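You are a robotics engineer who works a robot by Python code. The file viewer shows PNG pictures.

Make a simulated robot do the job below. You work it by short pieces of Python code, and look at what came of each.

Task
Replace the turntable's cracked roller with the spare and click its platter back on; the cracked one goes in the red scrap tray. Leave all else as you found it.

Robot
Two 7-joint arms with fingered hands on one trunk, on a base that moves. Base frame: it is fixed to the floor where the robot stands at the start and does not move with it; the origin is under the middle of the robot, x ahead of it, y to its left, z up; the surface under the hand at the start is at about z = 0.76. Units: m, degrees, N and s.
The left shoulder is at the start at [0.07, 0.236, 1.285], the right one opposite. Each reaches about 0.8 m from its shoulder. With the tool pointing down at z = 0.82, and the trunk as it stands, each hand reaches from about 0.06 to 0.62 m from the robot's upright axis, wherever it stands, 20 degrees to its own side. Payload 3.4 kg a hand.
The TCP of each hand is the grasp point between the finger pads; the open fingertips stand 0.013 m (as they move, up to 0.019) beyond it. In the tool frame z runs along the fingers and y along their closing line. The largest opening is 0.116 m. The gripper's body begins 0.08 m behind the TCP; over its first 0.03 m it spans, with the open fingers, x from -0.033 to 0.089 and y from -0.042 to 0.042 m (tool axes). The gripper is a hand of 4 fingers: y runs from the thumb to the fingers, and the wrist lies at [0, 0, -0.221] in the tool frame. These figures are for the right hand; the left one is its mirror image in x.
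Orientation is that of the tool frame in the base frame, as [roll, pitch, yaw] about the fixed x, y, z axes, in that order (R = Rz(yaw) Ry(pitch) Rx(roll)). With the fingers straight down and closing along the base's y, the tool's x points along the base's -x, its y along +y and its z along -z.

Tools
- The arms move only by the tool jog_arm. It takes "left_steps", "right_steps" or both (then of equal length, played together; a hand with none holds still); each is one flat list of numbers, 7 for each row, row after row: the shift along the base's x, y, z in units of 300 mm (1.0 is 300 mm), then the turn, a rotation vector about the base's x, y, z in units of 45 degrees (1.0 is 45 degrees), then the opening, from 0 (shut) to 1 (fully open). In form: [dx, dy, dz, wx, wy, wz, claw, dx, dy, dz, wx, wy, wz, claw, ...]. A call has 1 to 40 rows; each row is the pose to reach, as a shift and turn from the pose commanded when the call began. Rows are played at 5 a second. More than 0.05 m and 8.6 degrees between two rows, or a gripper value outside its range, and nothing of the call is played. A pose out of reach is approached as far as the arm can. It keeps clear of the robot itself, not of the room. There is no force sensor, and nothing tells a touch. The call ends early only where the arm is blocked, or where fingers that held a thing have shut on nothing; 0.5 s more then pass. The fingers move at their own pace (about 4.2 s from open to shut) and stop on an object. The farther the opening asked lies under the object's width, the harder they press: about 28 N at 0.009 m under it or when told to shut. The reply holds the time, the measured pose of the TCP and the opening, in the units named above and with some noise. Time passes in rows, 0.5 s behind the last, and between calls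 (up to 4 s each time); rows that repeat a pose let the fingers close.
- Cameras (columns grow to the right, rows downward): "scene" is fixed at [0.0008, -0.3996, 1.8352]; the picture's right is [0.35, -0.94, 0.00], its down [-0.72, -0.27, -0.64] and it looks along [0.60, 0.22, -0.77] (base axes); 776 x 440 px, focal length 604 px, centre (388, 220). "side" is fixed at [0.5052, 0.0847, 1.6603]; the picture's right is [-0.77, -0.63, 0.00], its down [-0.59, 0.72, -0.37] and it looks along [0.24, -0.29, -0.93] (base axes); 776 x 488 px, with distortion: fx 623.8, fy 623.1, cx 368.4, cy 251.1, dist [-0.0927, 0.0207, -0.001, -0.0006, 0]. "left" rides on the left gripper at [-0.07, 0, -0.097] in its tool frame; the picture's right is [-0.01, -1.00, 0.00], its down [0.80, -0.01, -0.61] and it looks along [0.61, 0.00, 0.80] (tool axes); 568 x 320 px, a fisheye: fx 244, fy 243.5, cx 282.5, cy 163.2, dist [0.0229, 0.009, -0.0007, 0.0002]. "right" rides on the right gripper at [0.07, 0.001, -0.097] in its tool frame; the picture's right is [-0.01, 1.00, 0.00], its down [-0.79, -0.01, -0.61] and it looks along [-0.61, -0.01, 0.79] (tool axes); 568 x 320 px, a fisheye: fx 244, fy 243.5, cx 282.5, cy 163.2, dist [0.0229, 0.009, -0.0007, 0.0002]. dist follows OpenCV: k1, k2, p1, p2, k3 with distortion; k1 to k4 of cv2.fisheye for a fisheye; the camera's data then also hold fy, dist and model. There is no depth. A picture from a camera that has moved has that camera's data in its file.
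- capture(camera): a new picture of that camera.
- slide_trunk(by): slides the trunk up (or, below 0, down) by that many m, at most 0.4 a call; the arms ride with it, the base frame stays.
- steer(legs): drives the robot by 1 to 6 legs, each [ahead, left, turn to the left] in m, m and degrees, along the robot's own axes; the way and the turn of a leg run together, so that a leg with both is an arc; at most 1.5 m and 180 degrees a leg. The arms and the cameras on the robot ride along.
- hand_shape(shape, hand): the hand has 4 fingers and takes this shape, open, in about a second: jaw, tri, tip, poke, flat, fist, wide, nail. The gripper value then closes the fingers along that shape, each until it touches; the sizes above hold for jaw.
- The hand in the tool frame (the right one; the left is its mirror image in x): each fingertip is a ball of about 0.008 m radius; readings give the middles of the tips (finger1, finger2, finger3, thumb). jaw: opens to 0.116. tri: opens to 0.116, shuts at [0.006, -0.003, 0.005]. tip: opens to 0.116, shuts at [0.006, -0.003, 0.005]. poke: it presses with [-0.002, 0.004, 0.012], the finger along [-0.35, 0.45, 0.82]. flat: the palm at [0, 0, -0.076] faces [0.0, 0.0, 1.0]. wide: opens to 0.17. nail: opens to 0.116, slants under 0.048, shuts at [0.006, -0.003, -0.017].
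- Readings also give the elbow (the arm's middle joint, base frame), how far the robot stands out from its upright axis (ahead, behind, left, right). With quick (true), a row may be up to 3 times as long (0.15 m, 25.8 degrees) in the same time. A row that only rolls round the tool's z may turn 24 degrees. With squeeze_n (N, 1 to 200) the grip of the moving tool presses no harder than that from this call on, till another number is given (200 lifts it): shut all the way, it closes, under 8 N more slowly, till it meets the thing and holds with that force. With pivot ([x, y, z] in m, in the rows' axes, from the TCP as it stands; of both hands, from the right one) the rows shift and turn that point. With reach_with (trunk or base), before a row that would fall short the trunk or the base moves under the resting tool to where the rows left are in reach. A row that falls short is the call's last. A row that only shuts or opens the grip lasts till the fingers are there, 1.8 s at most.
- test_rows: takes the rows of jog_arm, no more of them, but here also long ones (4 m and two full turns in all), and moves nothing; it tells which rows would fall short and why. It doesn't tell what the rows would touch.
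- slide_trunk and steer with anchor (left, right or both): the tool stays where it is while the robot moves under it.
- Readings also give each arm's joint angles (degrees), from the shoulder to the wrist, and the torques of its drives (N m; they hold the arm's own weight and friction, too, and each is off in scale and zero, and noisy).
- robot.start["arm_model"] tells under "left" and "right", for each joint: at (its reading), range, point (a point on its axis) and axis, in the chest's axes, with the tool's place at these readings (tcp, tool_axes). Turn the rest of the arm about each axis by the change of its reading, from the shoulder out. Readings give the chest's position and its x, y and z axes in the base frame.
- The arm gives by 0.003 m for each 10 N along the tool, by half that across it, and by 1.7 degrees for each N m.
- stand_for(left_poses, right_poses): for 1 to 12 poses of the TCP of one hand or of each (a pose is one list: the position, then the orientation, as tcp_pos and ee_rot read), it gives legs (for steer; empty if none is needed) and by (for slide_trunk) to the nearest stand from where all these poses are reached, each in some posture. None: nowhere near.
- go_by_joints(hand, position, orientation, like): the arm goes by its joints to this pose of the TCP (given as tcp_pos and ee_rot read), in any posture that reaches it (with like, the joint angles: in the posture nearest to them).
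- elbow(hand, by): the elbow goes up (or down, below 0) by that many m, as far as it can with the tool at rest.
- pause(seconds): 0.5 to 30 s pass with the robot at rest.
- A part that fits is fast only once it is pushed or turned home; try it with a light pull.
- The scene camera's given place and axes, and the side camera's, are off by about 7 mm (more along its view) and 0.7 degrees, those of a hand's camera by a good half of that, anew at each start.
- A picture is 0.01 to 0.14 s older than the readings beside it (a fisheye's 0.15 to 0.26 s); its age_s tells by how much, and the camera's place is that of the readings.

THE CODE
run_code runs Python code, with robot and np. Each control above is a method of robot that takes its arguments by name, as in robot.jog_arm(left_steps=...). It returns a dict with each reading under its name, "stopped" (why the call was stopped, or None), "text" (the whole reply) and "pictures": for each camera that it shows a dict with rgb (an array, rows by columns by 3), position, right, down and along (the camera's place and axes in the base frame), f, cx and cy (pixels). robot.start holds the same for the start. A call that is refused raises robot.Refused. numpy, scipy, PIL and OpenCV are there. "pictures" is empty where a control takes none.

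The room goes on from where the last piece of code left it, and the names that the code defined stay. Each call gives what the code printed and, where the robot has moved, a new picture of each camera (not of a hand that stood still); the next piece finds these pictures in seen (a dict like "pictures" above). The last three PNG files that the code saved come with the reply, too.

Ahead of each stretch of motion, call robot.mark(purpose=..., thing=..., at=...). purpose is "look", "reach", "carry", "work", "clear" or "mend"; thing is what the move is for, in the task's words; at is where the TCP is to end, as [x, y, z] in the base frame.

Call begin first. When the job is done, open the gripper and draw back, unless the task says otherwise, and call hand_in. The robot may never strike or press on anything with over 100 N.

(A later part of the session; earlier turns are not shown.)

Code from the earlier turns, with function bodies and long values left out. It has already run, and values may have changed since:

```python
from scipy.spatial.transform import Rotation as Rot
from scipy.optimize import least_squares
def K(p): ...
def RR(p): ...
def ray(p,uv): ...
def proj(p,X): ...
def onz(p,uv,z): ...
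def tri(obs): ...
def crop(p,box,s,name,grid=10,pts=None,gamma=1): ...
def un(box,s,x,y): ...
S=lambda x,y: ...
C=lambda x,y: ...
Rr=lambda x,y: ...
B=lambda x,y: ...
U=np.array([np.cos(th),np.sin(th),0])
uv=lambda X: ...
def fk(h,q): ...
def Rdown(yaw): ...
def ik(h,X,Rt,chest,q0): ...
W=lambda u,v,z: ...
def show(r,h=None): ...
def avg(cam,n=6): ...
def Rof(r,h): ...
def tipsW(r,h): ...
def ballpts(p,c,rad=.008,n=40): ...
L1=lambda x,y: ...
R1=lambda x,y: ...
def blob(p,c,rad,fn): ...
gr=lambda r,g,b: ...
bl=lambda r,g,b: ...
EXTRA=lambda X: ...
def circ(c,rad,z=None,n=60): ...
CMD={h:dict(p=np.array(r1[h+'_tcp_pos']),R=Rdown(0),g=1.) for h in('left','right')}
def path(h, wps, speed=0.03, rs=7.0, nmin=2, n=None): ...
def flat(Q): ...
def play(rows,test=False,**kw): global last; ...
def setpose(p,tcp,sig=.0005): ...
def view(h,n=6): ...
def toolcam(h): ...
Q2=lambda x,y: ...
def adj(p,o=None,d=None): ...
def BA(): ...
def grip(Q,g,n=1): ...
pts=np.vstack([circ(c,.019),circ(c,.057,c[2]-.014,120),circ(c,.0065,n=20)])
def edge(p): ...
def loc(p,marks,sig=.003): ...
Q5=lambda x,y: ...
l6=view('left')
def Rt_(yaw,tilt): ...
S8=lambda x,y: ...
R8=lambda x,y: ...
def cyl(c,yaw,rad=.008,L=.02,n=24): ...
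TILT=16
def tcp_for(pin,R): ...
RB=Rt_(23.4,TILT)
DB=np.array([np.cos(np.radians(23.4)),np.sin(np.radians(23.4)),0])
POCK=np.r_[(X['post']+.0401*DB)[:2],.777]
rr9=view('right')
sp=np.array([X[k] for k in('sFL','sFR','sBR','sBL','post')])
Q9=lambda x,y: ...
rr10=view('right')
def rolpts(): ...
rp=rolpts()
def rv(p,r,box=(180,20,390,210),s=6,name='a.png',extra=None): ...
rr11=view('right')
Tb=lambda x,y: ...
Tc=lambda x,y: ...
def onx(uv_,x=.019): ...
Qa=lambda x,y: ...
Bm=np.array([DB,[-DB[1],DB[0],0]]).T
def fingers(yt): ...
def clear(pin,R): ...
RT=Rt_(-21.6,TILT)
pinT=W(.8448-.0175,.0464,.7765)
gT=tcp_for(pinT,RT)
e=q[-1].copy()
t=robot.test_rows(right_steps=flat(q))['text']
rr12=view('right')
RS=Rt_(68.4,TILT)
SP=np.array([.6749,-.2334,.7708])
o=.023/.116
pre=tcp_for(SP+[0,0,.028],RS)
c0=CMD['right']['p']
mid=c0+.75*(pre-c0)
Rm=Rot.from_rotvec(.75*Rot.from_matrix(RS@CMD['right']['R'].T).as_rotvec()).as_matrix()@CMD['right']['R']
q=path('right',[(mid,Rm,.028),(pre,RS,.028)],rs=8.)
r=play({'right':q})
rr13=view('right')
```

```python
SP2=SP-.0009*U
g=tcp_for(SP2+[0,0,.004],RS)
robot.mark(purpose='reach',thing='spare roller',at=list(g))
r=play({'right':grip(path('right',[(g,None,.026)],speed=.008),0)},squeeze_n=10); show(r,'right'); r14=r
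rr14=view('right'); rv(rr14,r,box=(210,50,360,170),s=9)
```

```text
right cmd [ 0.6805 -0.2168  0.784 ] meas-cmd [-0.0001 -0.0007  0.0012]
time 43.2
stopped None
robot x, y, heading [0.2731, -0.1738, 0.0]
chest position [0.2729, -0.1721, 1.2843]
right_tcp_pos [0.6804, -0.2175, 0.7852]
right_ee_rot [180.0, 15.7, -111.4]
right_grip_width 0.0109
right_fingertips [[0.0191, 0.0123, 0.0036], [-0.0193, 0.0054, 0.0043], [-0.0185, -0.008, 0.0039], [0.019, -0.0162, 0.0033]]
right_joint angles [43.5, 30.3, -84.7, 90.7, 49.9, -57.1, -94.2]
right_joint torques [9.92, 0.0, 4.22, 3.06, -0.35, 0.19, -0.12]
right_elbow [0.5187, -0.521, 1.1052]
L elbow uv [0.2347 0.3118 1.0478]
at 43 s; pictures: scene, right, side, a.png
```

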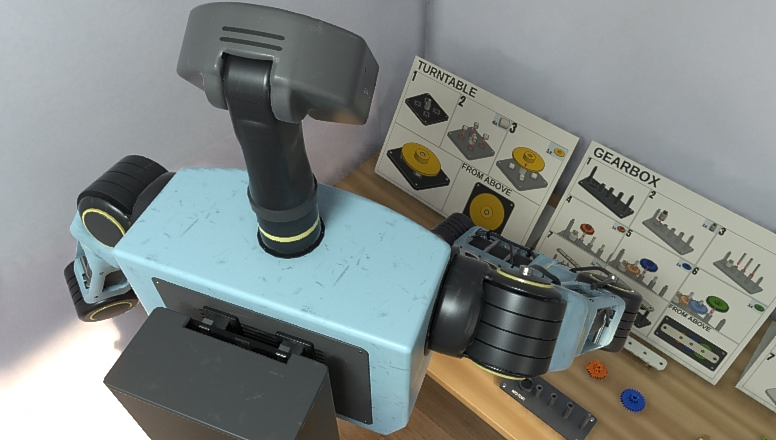

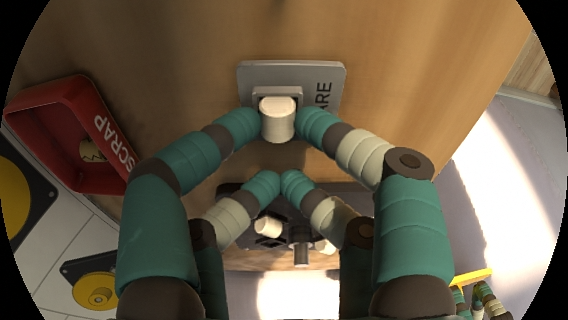

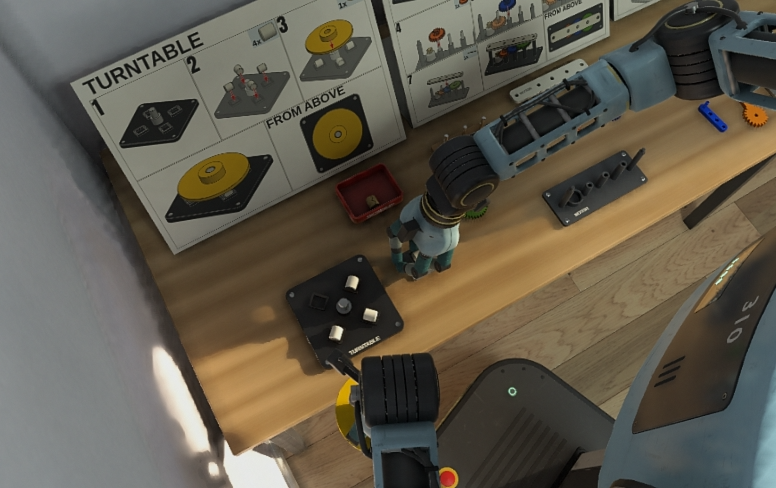

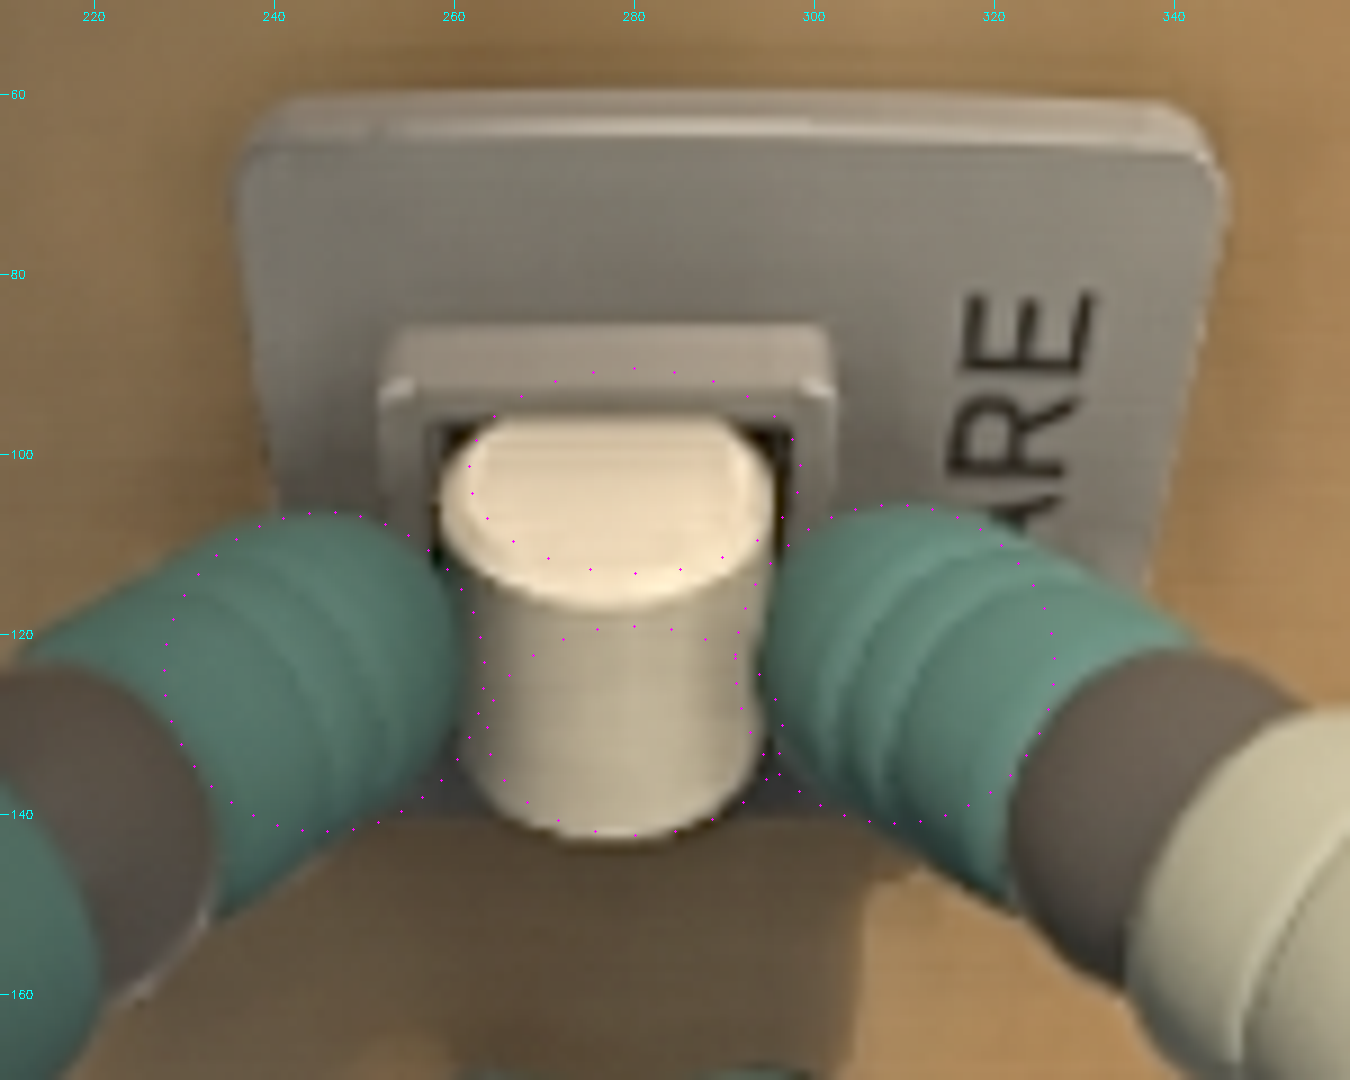

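```python
hov=tcp_for(POCK+[0,0,.024],RB); c0=CMD['right']['p'].copy()
q1=np.array([[0,0,z,0,0,0,0] for z in(.003,.009,.017)])
dR=Rot.from_matrix(RB@CMD['right']['R'].T).as_rotvec(); Rf=lambda s:Rot.from_rotvec(s*dR).as_matrix()@CMD['right']['R']
CMD['right']['p']=c0+[0,0,.017]
def mix(s,z): m=c0+s*(hov-c0); m[2]=z; return m
q2=path('right',[(mix(.15,.83),Rf(.15),None),(mix(.9,.833),Rf(.95),None),(hov,RB,None)],speed=.026)
CMD['right']['p']=c0; q=np.vstack([q1,q2+[0,0,.017,0,0,0,0]])
robot.mark(purpose='carry',thing='spare roller',at=list(hov))
r=play({'right':q}); show(r,'right'); r15=r
rr15=view('right'); rv(rr15,r,box=(200,15,370,160),s=8)
crop(rr15,(90,0,480,160),3.6,'b.png',grid=20,gamma=.7,pts=proj(adj(rr15),sp))
```

```text
right cmd [ 0.7618 -0.0733  0.8102] meas-cmd [ 0.0001 -0.0001  0.0009]
time 46.5
stopped None
robot x, y, heading [0.2731, -0.1738, 0.0]
chest position [0.2748, -0.1722, 1.2836]
right_tcp_pos [0.7619, -0.0734, 0.8111]
right_ee_rot [179.9, 16.0, -156.3]
right_grip_width 0.0094
right_fingertips [[0.019, 0.0109, 0.0037], [-0.0189, 0.0044, 0.0045], [-0.0186, -0.0069, 0.0037], [0.019, -0.0162, 0.0033]]
right_joint angles [47.5, -7.8, -77.9, 52.4, 35.4, -65.0, -49.7]
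right_joint torques [11.17, -5.5, 2.67, 3.56, -0.38, 0.23, -0.04]
right_elbow [0.5424, -0.3464, 1.1088]
L elbow uv [0.2347 0.3118 1.0478]
at 46 s; pictures: scene, right, side, a.png, b.png
```

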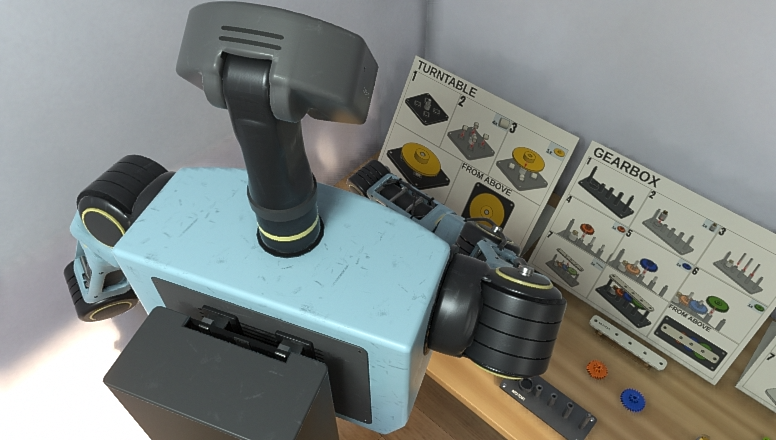

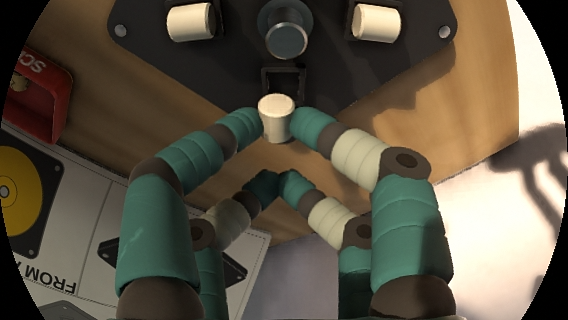

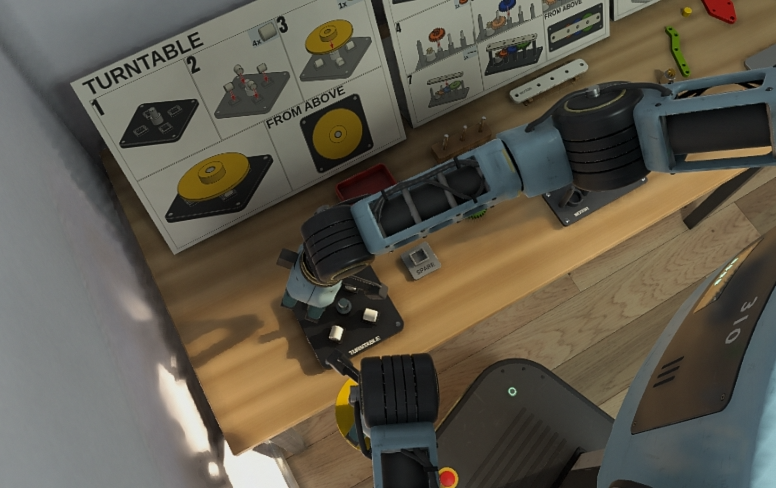

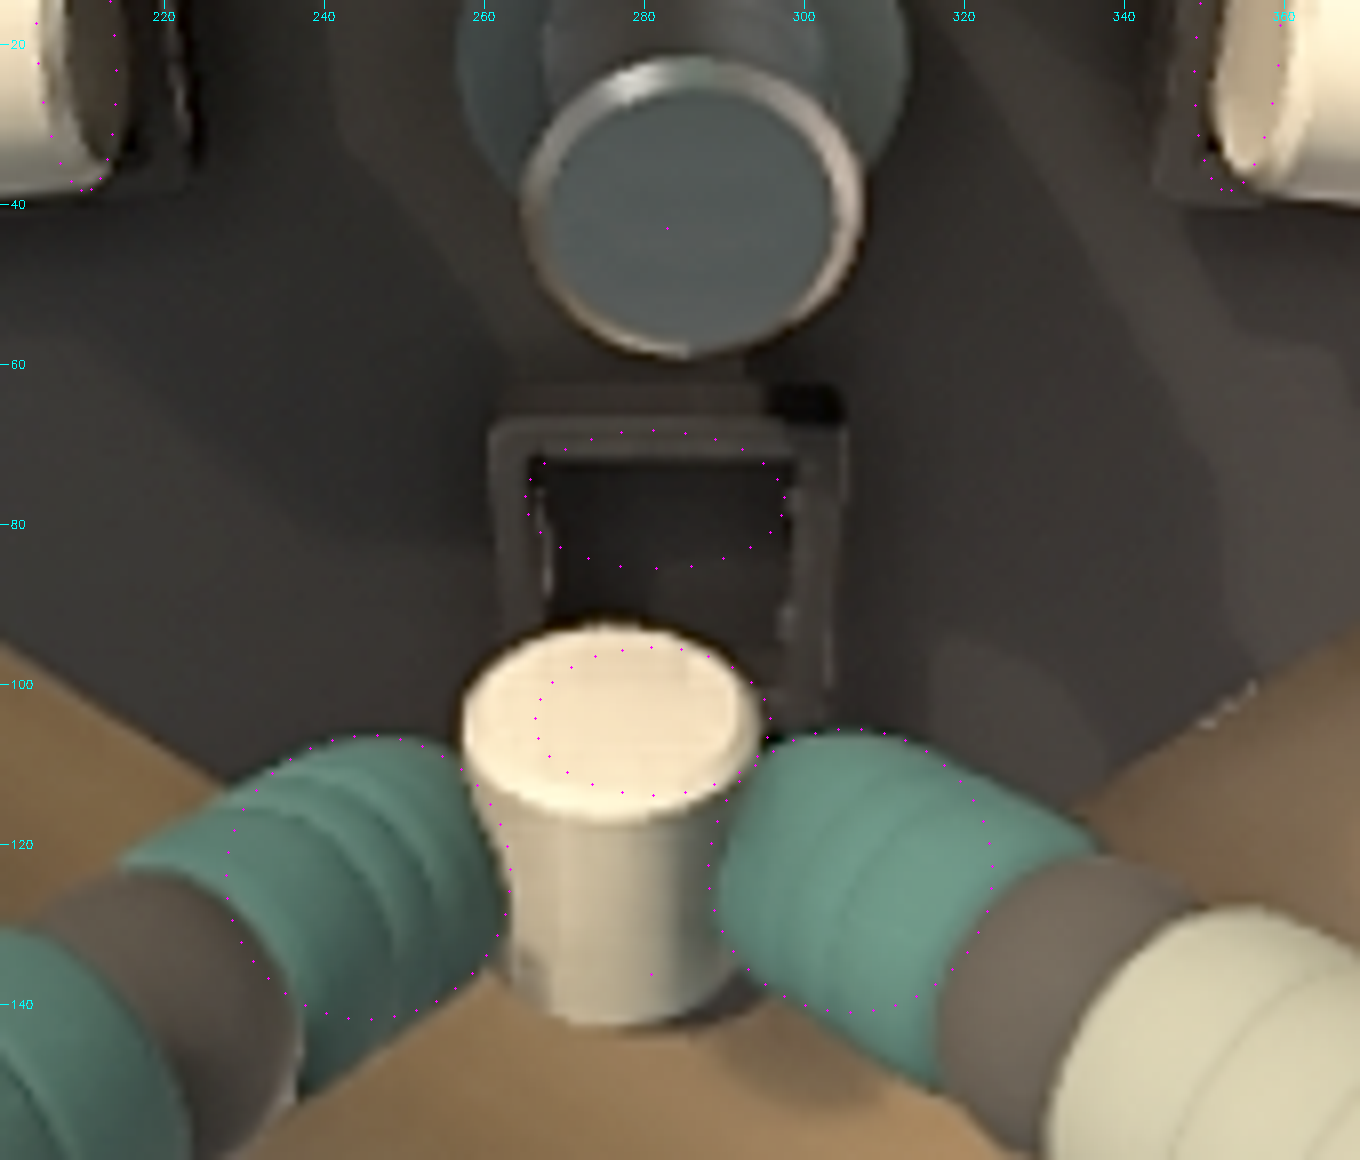

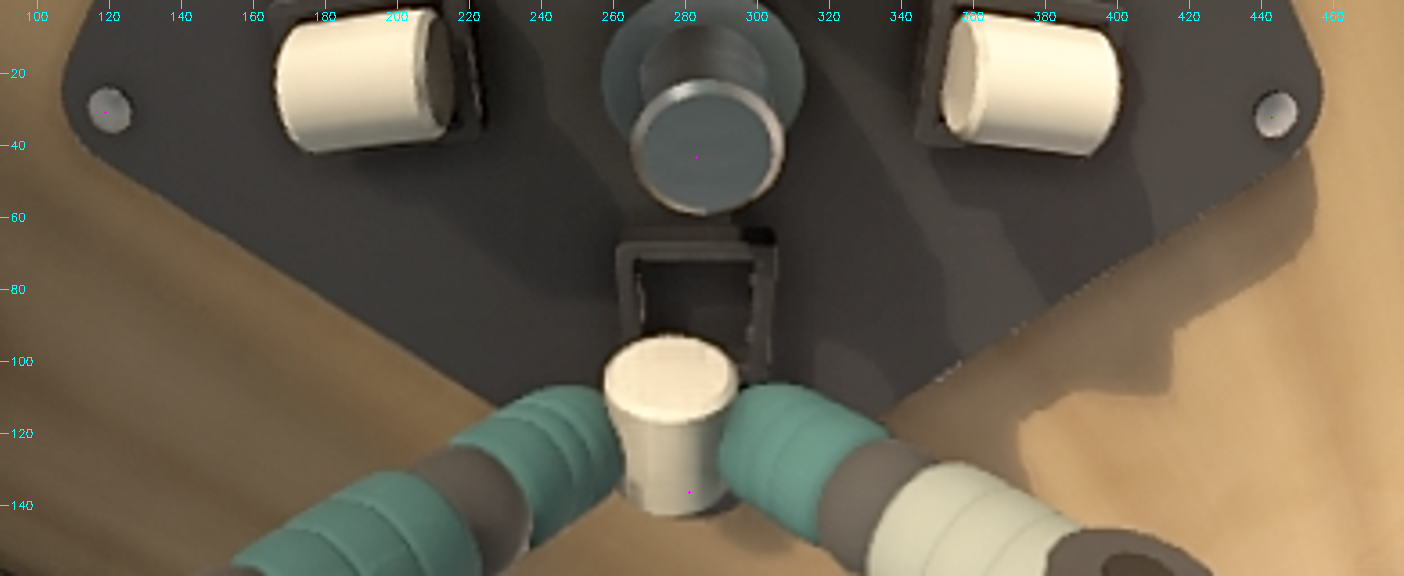

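```python
Qa=lambda x,y:un((200,15),8,x,y); Qb=lambda x,y:un((90,0),3.6,x,y)
t=loc(rr15,[('post',Qa(692,220)),('sBR',Qb(110,110)),('sFL',Qb(1276,114))])
a=adj(rr15)
print('pocket inner near corners',(np.array([onz(a,Qa(*q_),.7735) for q_ in[(528,457),(800,457),(488,420),(848,420)]])-POCK)@Bm)
def feats(a,c,pitch,yaw=23.4,rad=.008,L=.018,ch=.001):
    R=Rot.from_euler('ZY',[yaw,pitch],degrees=True).as_matrix(); tt=np.linspace(0,2*np.pi,180)
    ring=lambda x,rr:proj(a,c+np.c_[np.full(180,x),rr*np.cos(tt),rr*np.sin(tt)]@R.T)
    n=np.vstack([ring(-L/2,rad-ch),ring(-L/2+ch,rad)]); f=np.vstack([ring(L/2,rad-ch),ring(L/2-ch,rad)])
    return np.array([n[:,0].min(),n[:,0].max(),n[:,1].min(),n[:,1].max(),f[:,1].max()])
def fitr(a,meas,c0):
    s=least_squares(lambda x:np.r_[(feats(a,c0+x[:3],x[3])-meas)/.4,x[2]/.0007],[0,0,0,0.],x_scale=[.001,.001,.001,1],diff_step=None)
    print('ax,lat',(c0+s.x[:3]-POCK)@Bm,'z',(c0+s.x[:3]-POCK)[2],'pitch',s.x[3],s.fun.round(1)); return c0+s.x[:3]
cs_=fitr(a,np.array([257.3,294.5,92.4,116.7,142.4]),POCK+[0,0,.02])
fitr(adj(rr11),np.array([263.1,300.9,90.7,114.3,141.3]),POCK+[0,0,.04])
print(feats(adj(rr10),POCK,0))
```

```text
true tcp [ 0.7626 -0.0741  0.8103] true-cmd [ 0.0007 -0.0008  0.0001] res [-0.5 -0.1  0.3 -0.6  0.3  0.7]
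pocket inner near corners [[-0.0094 -0.0089]
 [-0.0094  0.0082]
 [-0.0122 -0.0113]
 [-0.0122  0.0111]]
ax,lat [ 0.0003 -0.0036] z 0.02085667197705332 pitch 0.9713097079466981 [ 0.5 -0.5  0.7 -0.  -0.9  1.2]
ax,lat [-0.0013  0.0002] z 0.04112355267151746 pitch -0.5237097083054819 [ 0.8 -0.8  0.7  0.  -1.1  1.6]
[263.0696 299.6704  91.8115 115.0594 140.9194]
at 46 s; pictures: none, as the robot has not moved
```

```python
LB=Bm[:,1]
tg=CMD['right']['p']+.003*LB-.0002*DB+[0,0,-.014]
robot.mark(purpose='carry',thing='spare roller',at=list(tg+[0,0,-.006]))
r=play({'right':path('right',[(tg,None,None)],speed=.006)}); show(r,'right'); r16=r
rr16=view('right'); rv(rr16,r,box=(215,35,350,160),s=9)
crop(rr16,(80,0,490,160),3.4,'b.png',grid=20,gamma=.7,pts=proj(adj(rr16),sp))
```

```text
right cmd [ 0.7605 -0.0706  0.7962] meas-cmd [-0.0001 -0.0003  0.0002]
time 47.8
stopped None
robot x, y, heading [0.2731, -0.1738, 0.0]
chest position [0.2748, -0.172, 1.2836]
right_tcp_pos [0.7604, -0.0709, 0.7964]
right_ee_rot [180.0, 16.1, -156.3]
right_grip_width 0.0097
right_fingertips [[0.0182, 0.0117, 0.0048], [-0.0189, 0.0044, 0.0045], [-0.0191, -0.0083, 0.0036], [0.019, -0.0162, 0.0033]]
right_joint angles [46.7, -10.0, -78.3, 47.8, 35.0, -62.2, -50.5]
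right_joint torques [11.43, -5.7, 2.75, 3.76, -0.27, 0.23, -0.1]
right_elbow [0.5401, -0.3326, 1.1097]
L elbow uv [0.2347 0.3118 1.0478]
at 48 s; pictures: scene, right, side, a.png, b.png
```

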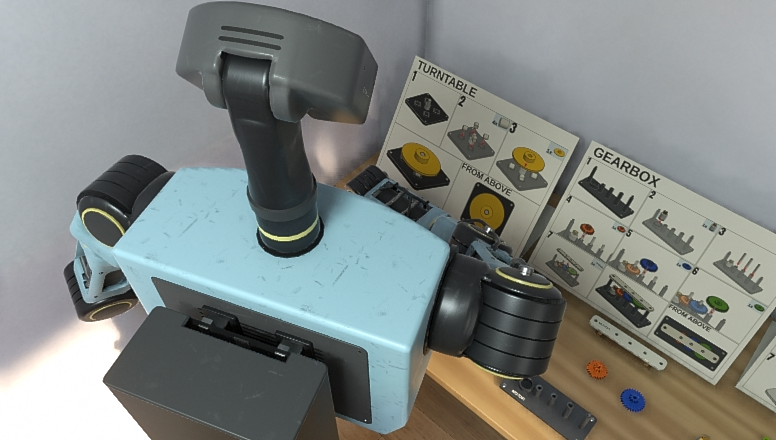

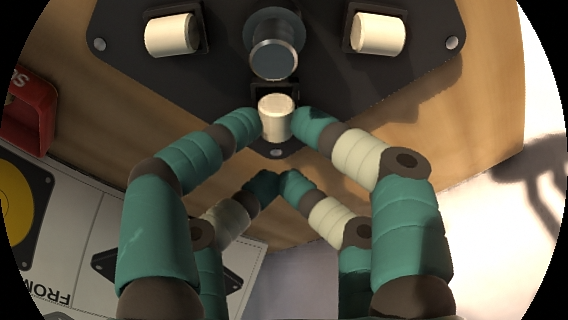

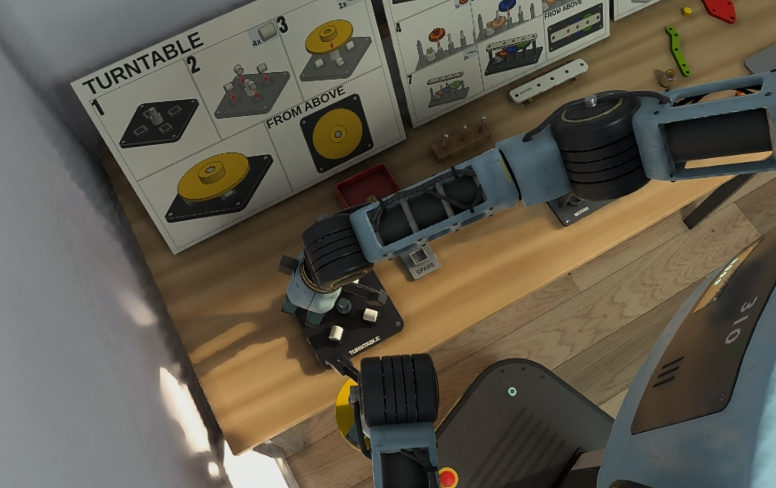

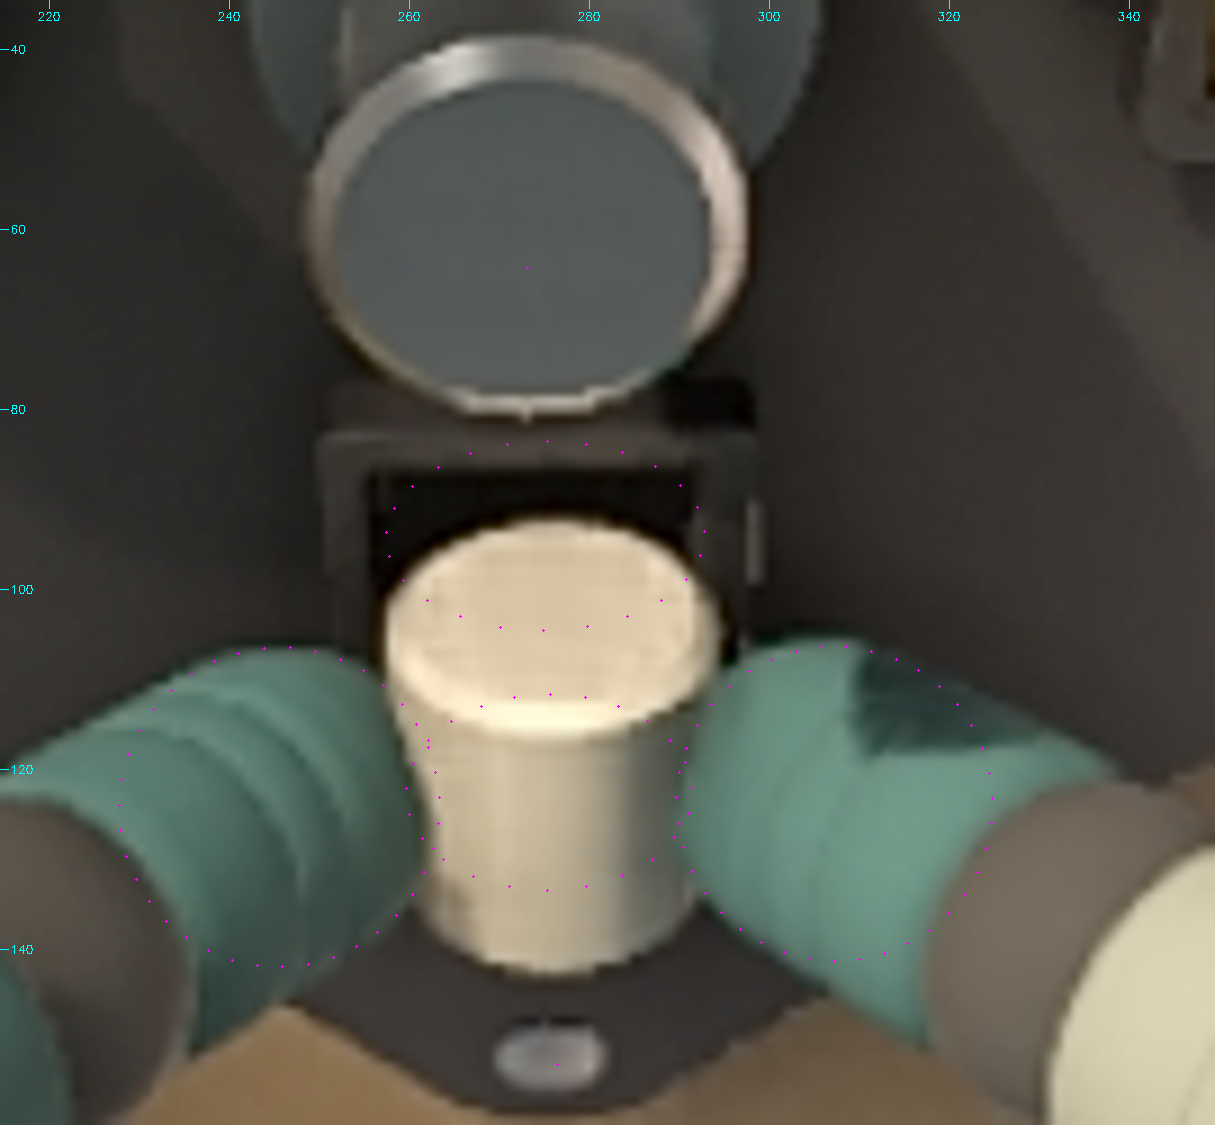

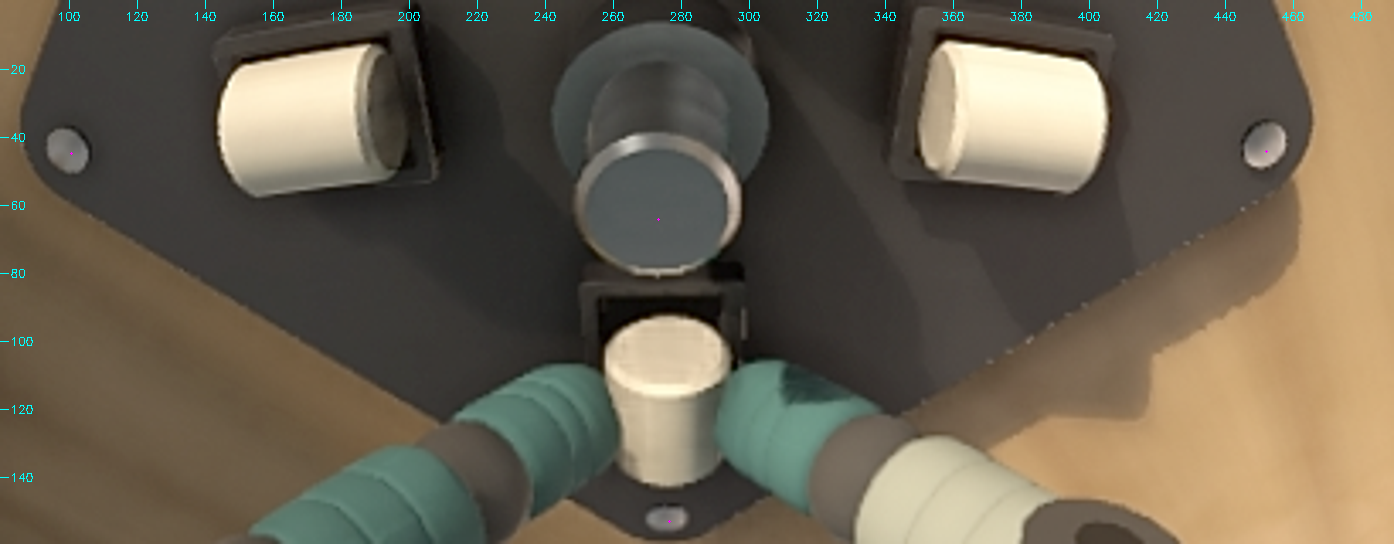

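```python
Qa=lambda x,y:un((215,35),9,x,y); Qb=lambda x,y:un((80,0),3.4,x,y)
t=loc(rr16,[('post',Qa(525,241)),('sBR',Qb(68,150)),('sFL',Qb(1264,144)),('sBL',Qa(550,1057))])
a=adj(rr16)
print('pocket',(np.array([onz(a,Qa(*q_),.7735) for q_ in[(366,469),(700,467),(318,430),(760,428)]])-POCK)@Bm)
cs_=fitr(a,np.array([257.3,294.5,92.0,116.6,142.5]),POCK+[0,0,.006])
```

```text
true tcp [ 0.761  -0.0701  0.7964] true-cmd [0.0006 0.0005 0.0003] res [-1.3  0.4  0.7 -0.7  0.9  0.6  1.  -0.6]
pocket [[-0.0096 -0.0089]
 [-0.0096  0.0082]
 [-0.0121 -0.0112]
 [-0.012   0.0111]]
ax,lat [0.0003 0.0007] z 0.007136356517151055 pitch 1.0438747544420692 [ 0.3 -0.3  1.2 -0.1 -1.4  1.6]
at 48 s; pictures: none, as the robot has not moved
```

```python
tg=CMD['right']['p']-.0007*LB-.0002*DB+[0,0,-.0065]
robot.mark(purpose='carry',thing='spare roller',at=list(tg))
r=play({'right':path('right',[(tg,None,None)],speed=.003)}); show(r,'right'); r17=r
rr17=view('right'); rv(rr17,r,box=(215,35,350,170),s=8)
```

```text
right cmd [ 0.7606 -0.0714  0.7897] meas-cmd [-0.0013  0.0011  0.0018]
time 49.0
stopped None
robot x, y, heading [0.273, -0.1738, 0.0]
chest position [0.2729, -0.1712, 1.2854]
right_tcp_pos [0.7593, -0.0703, 0.7915]
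right_ee_rot [179.9, 16.0, -156.3]
right_grip_width 0.0098
right_fingertips [[0.0192, 0.0108, 0.0038], [-0.019, 0.0042, 0.0039], [-0.0191, -0.0083, 0.0036], [0.019, -0.0162, 0.0033]]
right_joint angles [46.5, -11.0, -78.3, 45.3, 35.1, -60.9, -51.3]
right_joint torques [10.8, -5.03, 2.23, 3.0, -0.39, 0.31, -0.12]
right_elbow [0.5321, -0.3279, 1.1085]
L elbow uv [0.2347 0.3118 1.0478]
at 49 s; pictures: scene, right, side, a.png
```

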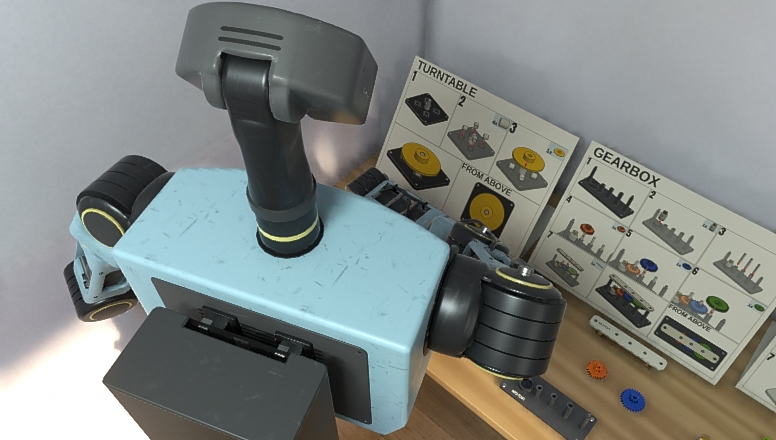

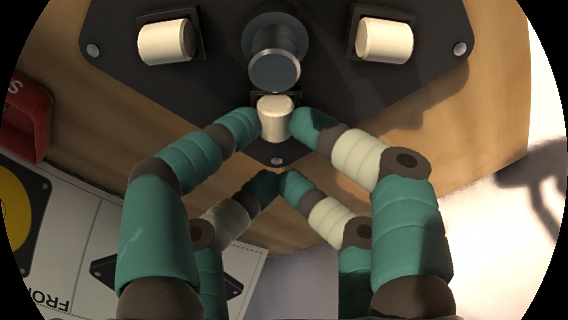

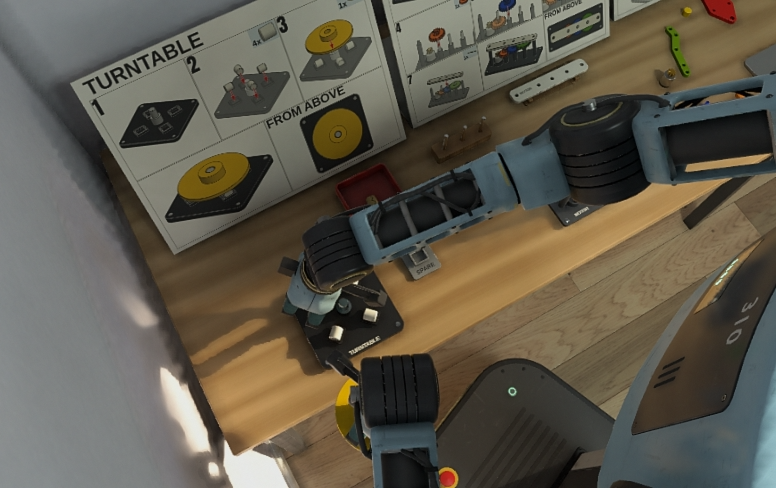

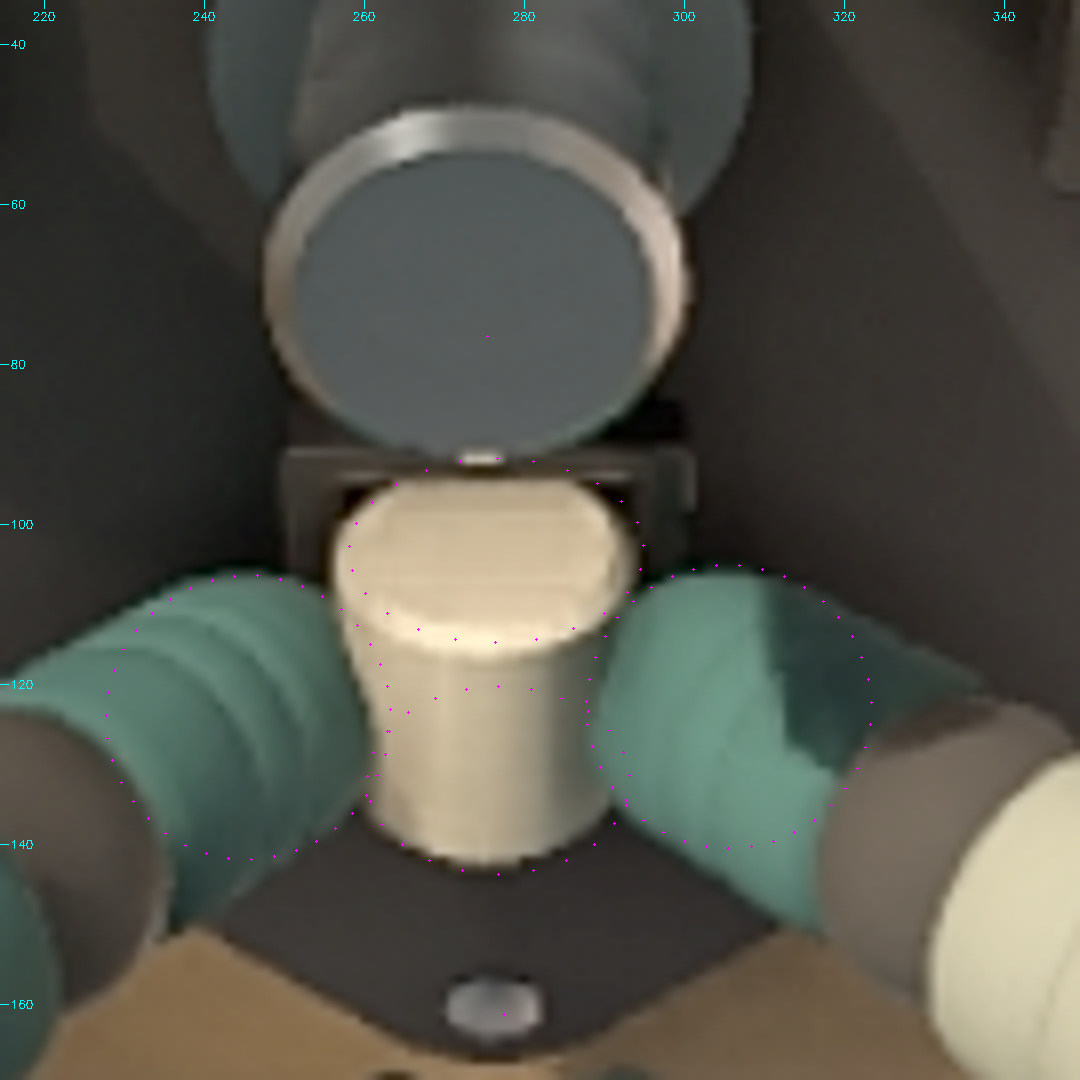

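```python
robot.mark(purpose='clear',thing='spare roller',at=list(CMD['right']['p']+[0,0,.04]))
o=.03/.116
r=play({'right':np.array([[0,0,z,0,0,0,o] for z in(0,.005,.015,.028,.04)])}); show(r,'right'); r18=r
rr18=view('right'); rv(rr18,r,box=(115,0,440,130),s=4.3)
crop(rr18,(240,35,320,105),12,'b.png',gamma=.7,pts=proj(adj(rr18),rp))
```

```text
right cmd [ 0.7606 -0.0714  0.8297] meas-cmd [ 0.0002 -0.0001 -0.0004]
time 51.3
stopped None
robot x, y, heading [0.2731, -0.1738, 0.0]
chest position [0.2758, -0.1712, 1.2849]
right_tcp_pos [0.7608, -0.0715, 0.8293]
right_ee_rot [180.0, 16.1, -156.3]
right_grip_width 0.03
right_fingertips [[0.0192, 0.0244, 0.0041], [-0.0187, 0.0227, 0.0046], [-0.0191, -0.0234, 0.0047], [0.0191, -0.0227, 0.005]]
right_joint angles [48.2, -6.7, -77.0, 56.9, 35.2, -68.5, -48.6]
right_joint torques [12.03, -5.34, 3.23, 3.86, -0.28, 0.13, -0.08]
right_elbow [0.5489, -0.348, 1.1101]
L elbow uv [0.2347 0.3118 1.0478]
at 51 s; pictures: scene, right, side, a.png, b.png
```

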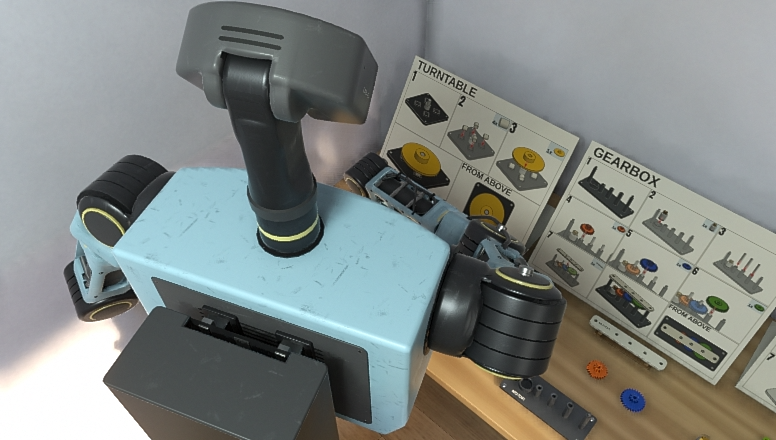

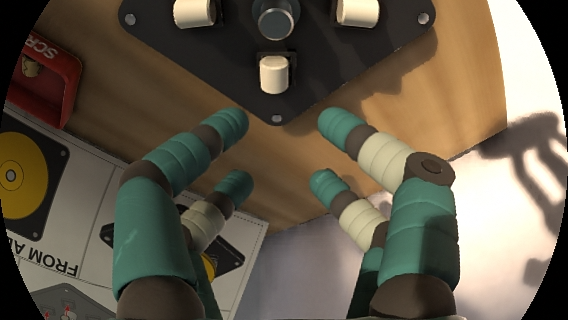

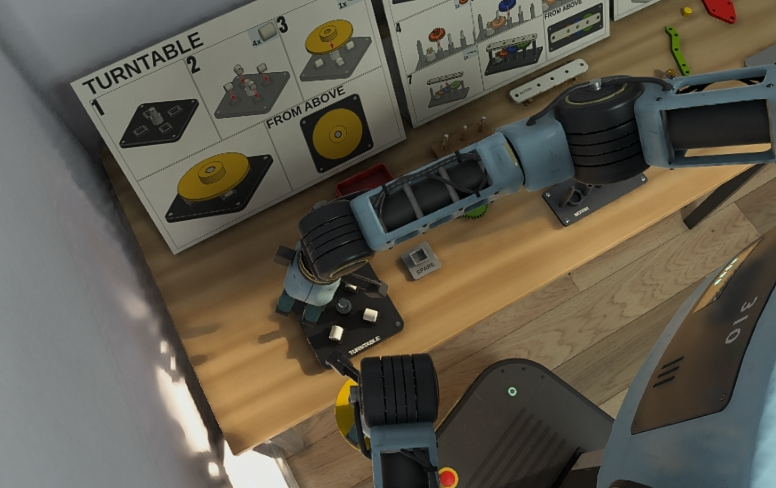

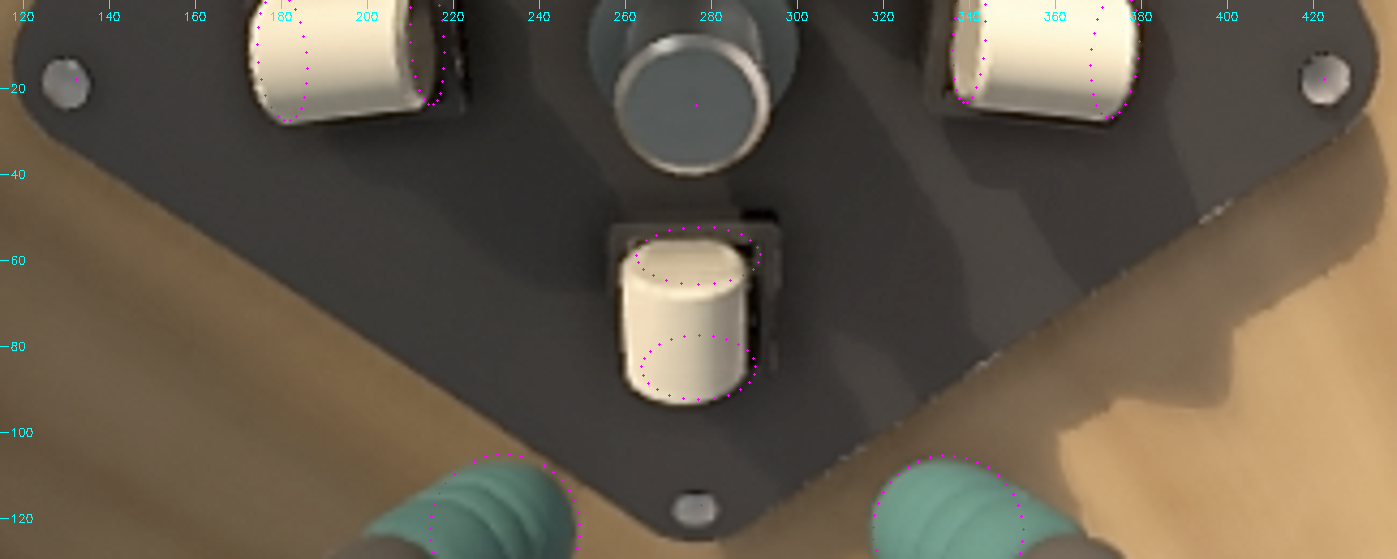

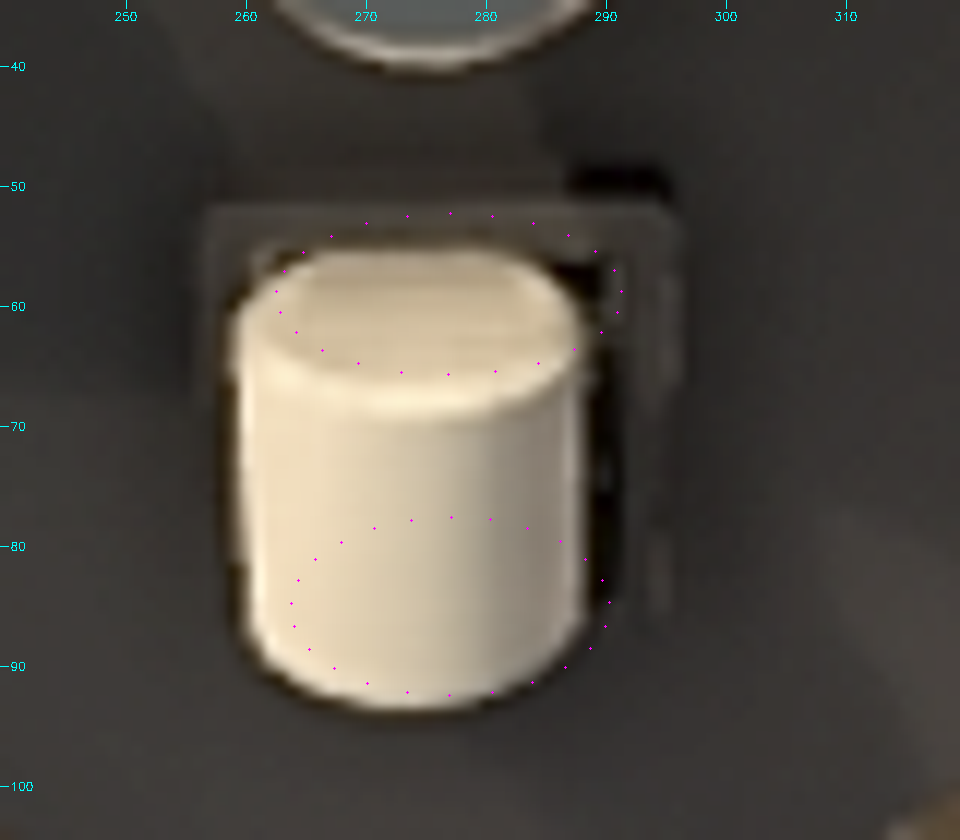

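```python
Qa=lambda x,y:un((115,0),4.3,x,y); Qb=lambda x,y:un((240,35),12,x,y)
t=loc(rr18,[('post',Qa(692,109)),('sBR',Qa(66,83)),('sFL',Qa(1325,80)),('sBL',Qa(695,508))])
a=adj(rr18)
print('pocket',(np.array([onz(a,Qb(*q_),.7735) for q_ in[(255,250),(620,250),(200,203),(682,203)]])-POCK)@Bm)
for dz in(0,.001,.002): print(dz,feats(a,POCK-.0014*LB+[0,0,dz],0))
print(Qb(233,320),Qb(585,320),Qb(410,417),Qb(410,711))
print('old',feats(adj(rr9),POCK,0)); crop(rr9,(240,48,320,118),12,'a.png',gamma=.7)
l18=view('left'); crop(l18,(150,0,430,210),5,'b.png',grid=20,pts=proj(adj(l6),pts),gamma=.7); print(r['left_fingertips'])
```

```text
true tcp [ 0.7605 -0.0707  0.8284] true-cmd [-0.      0.0006 -0.0013] res [-1.3 -0.7  0.9 -0.3  0.2  0.4  1.2  1. ]
pocket [[-0.0098 -0.0084]
 [-0.0098  0.0086]
 [-0.0124 -0.0109]
 [-0.0124  0.0114]]
0 [258.8047 287.6964  53.6831  68.1563  92.415 ]
0.001 [258.6951 287.7519  54.4695  69.11    93.4367]
0.002 [258.5845 287.8081  55.2654  70.0759  94.4699]
(258.9166666666667, 61.16666666666667) (288.25, 61.16666666666667) (273.6666666666667, 69.25) (273.6666666666667, 93.75)
old [265.6464 296.7492  63.5284  80.1877 105.3447]
[[-0.0185, 0.0237, 0.0037], [0.019, 0.0015, -0.0007], [0.0191, -0.0089, 0.0012], [-0.0185, -0.0243, 0.0035]]
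at 51 s; pictures: a.png, b.png
```

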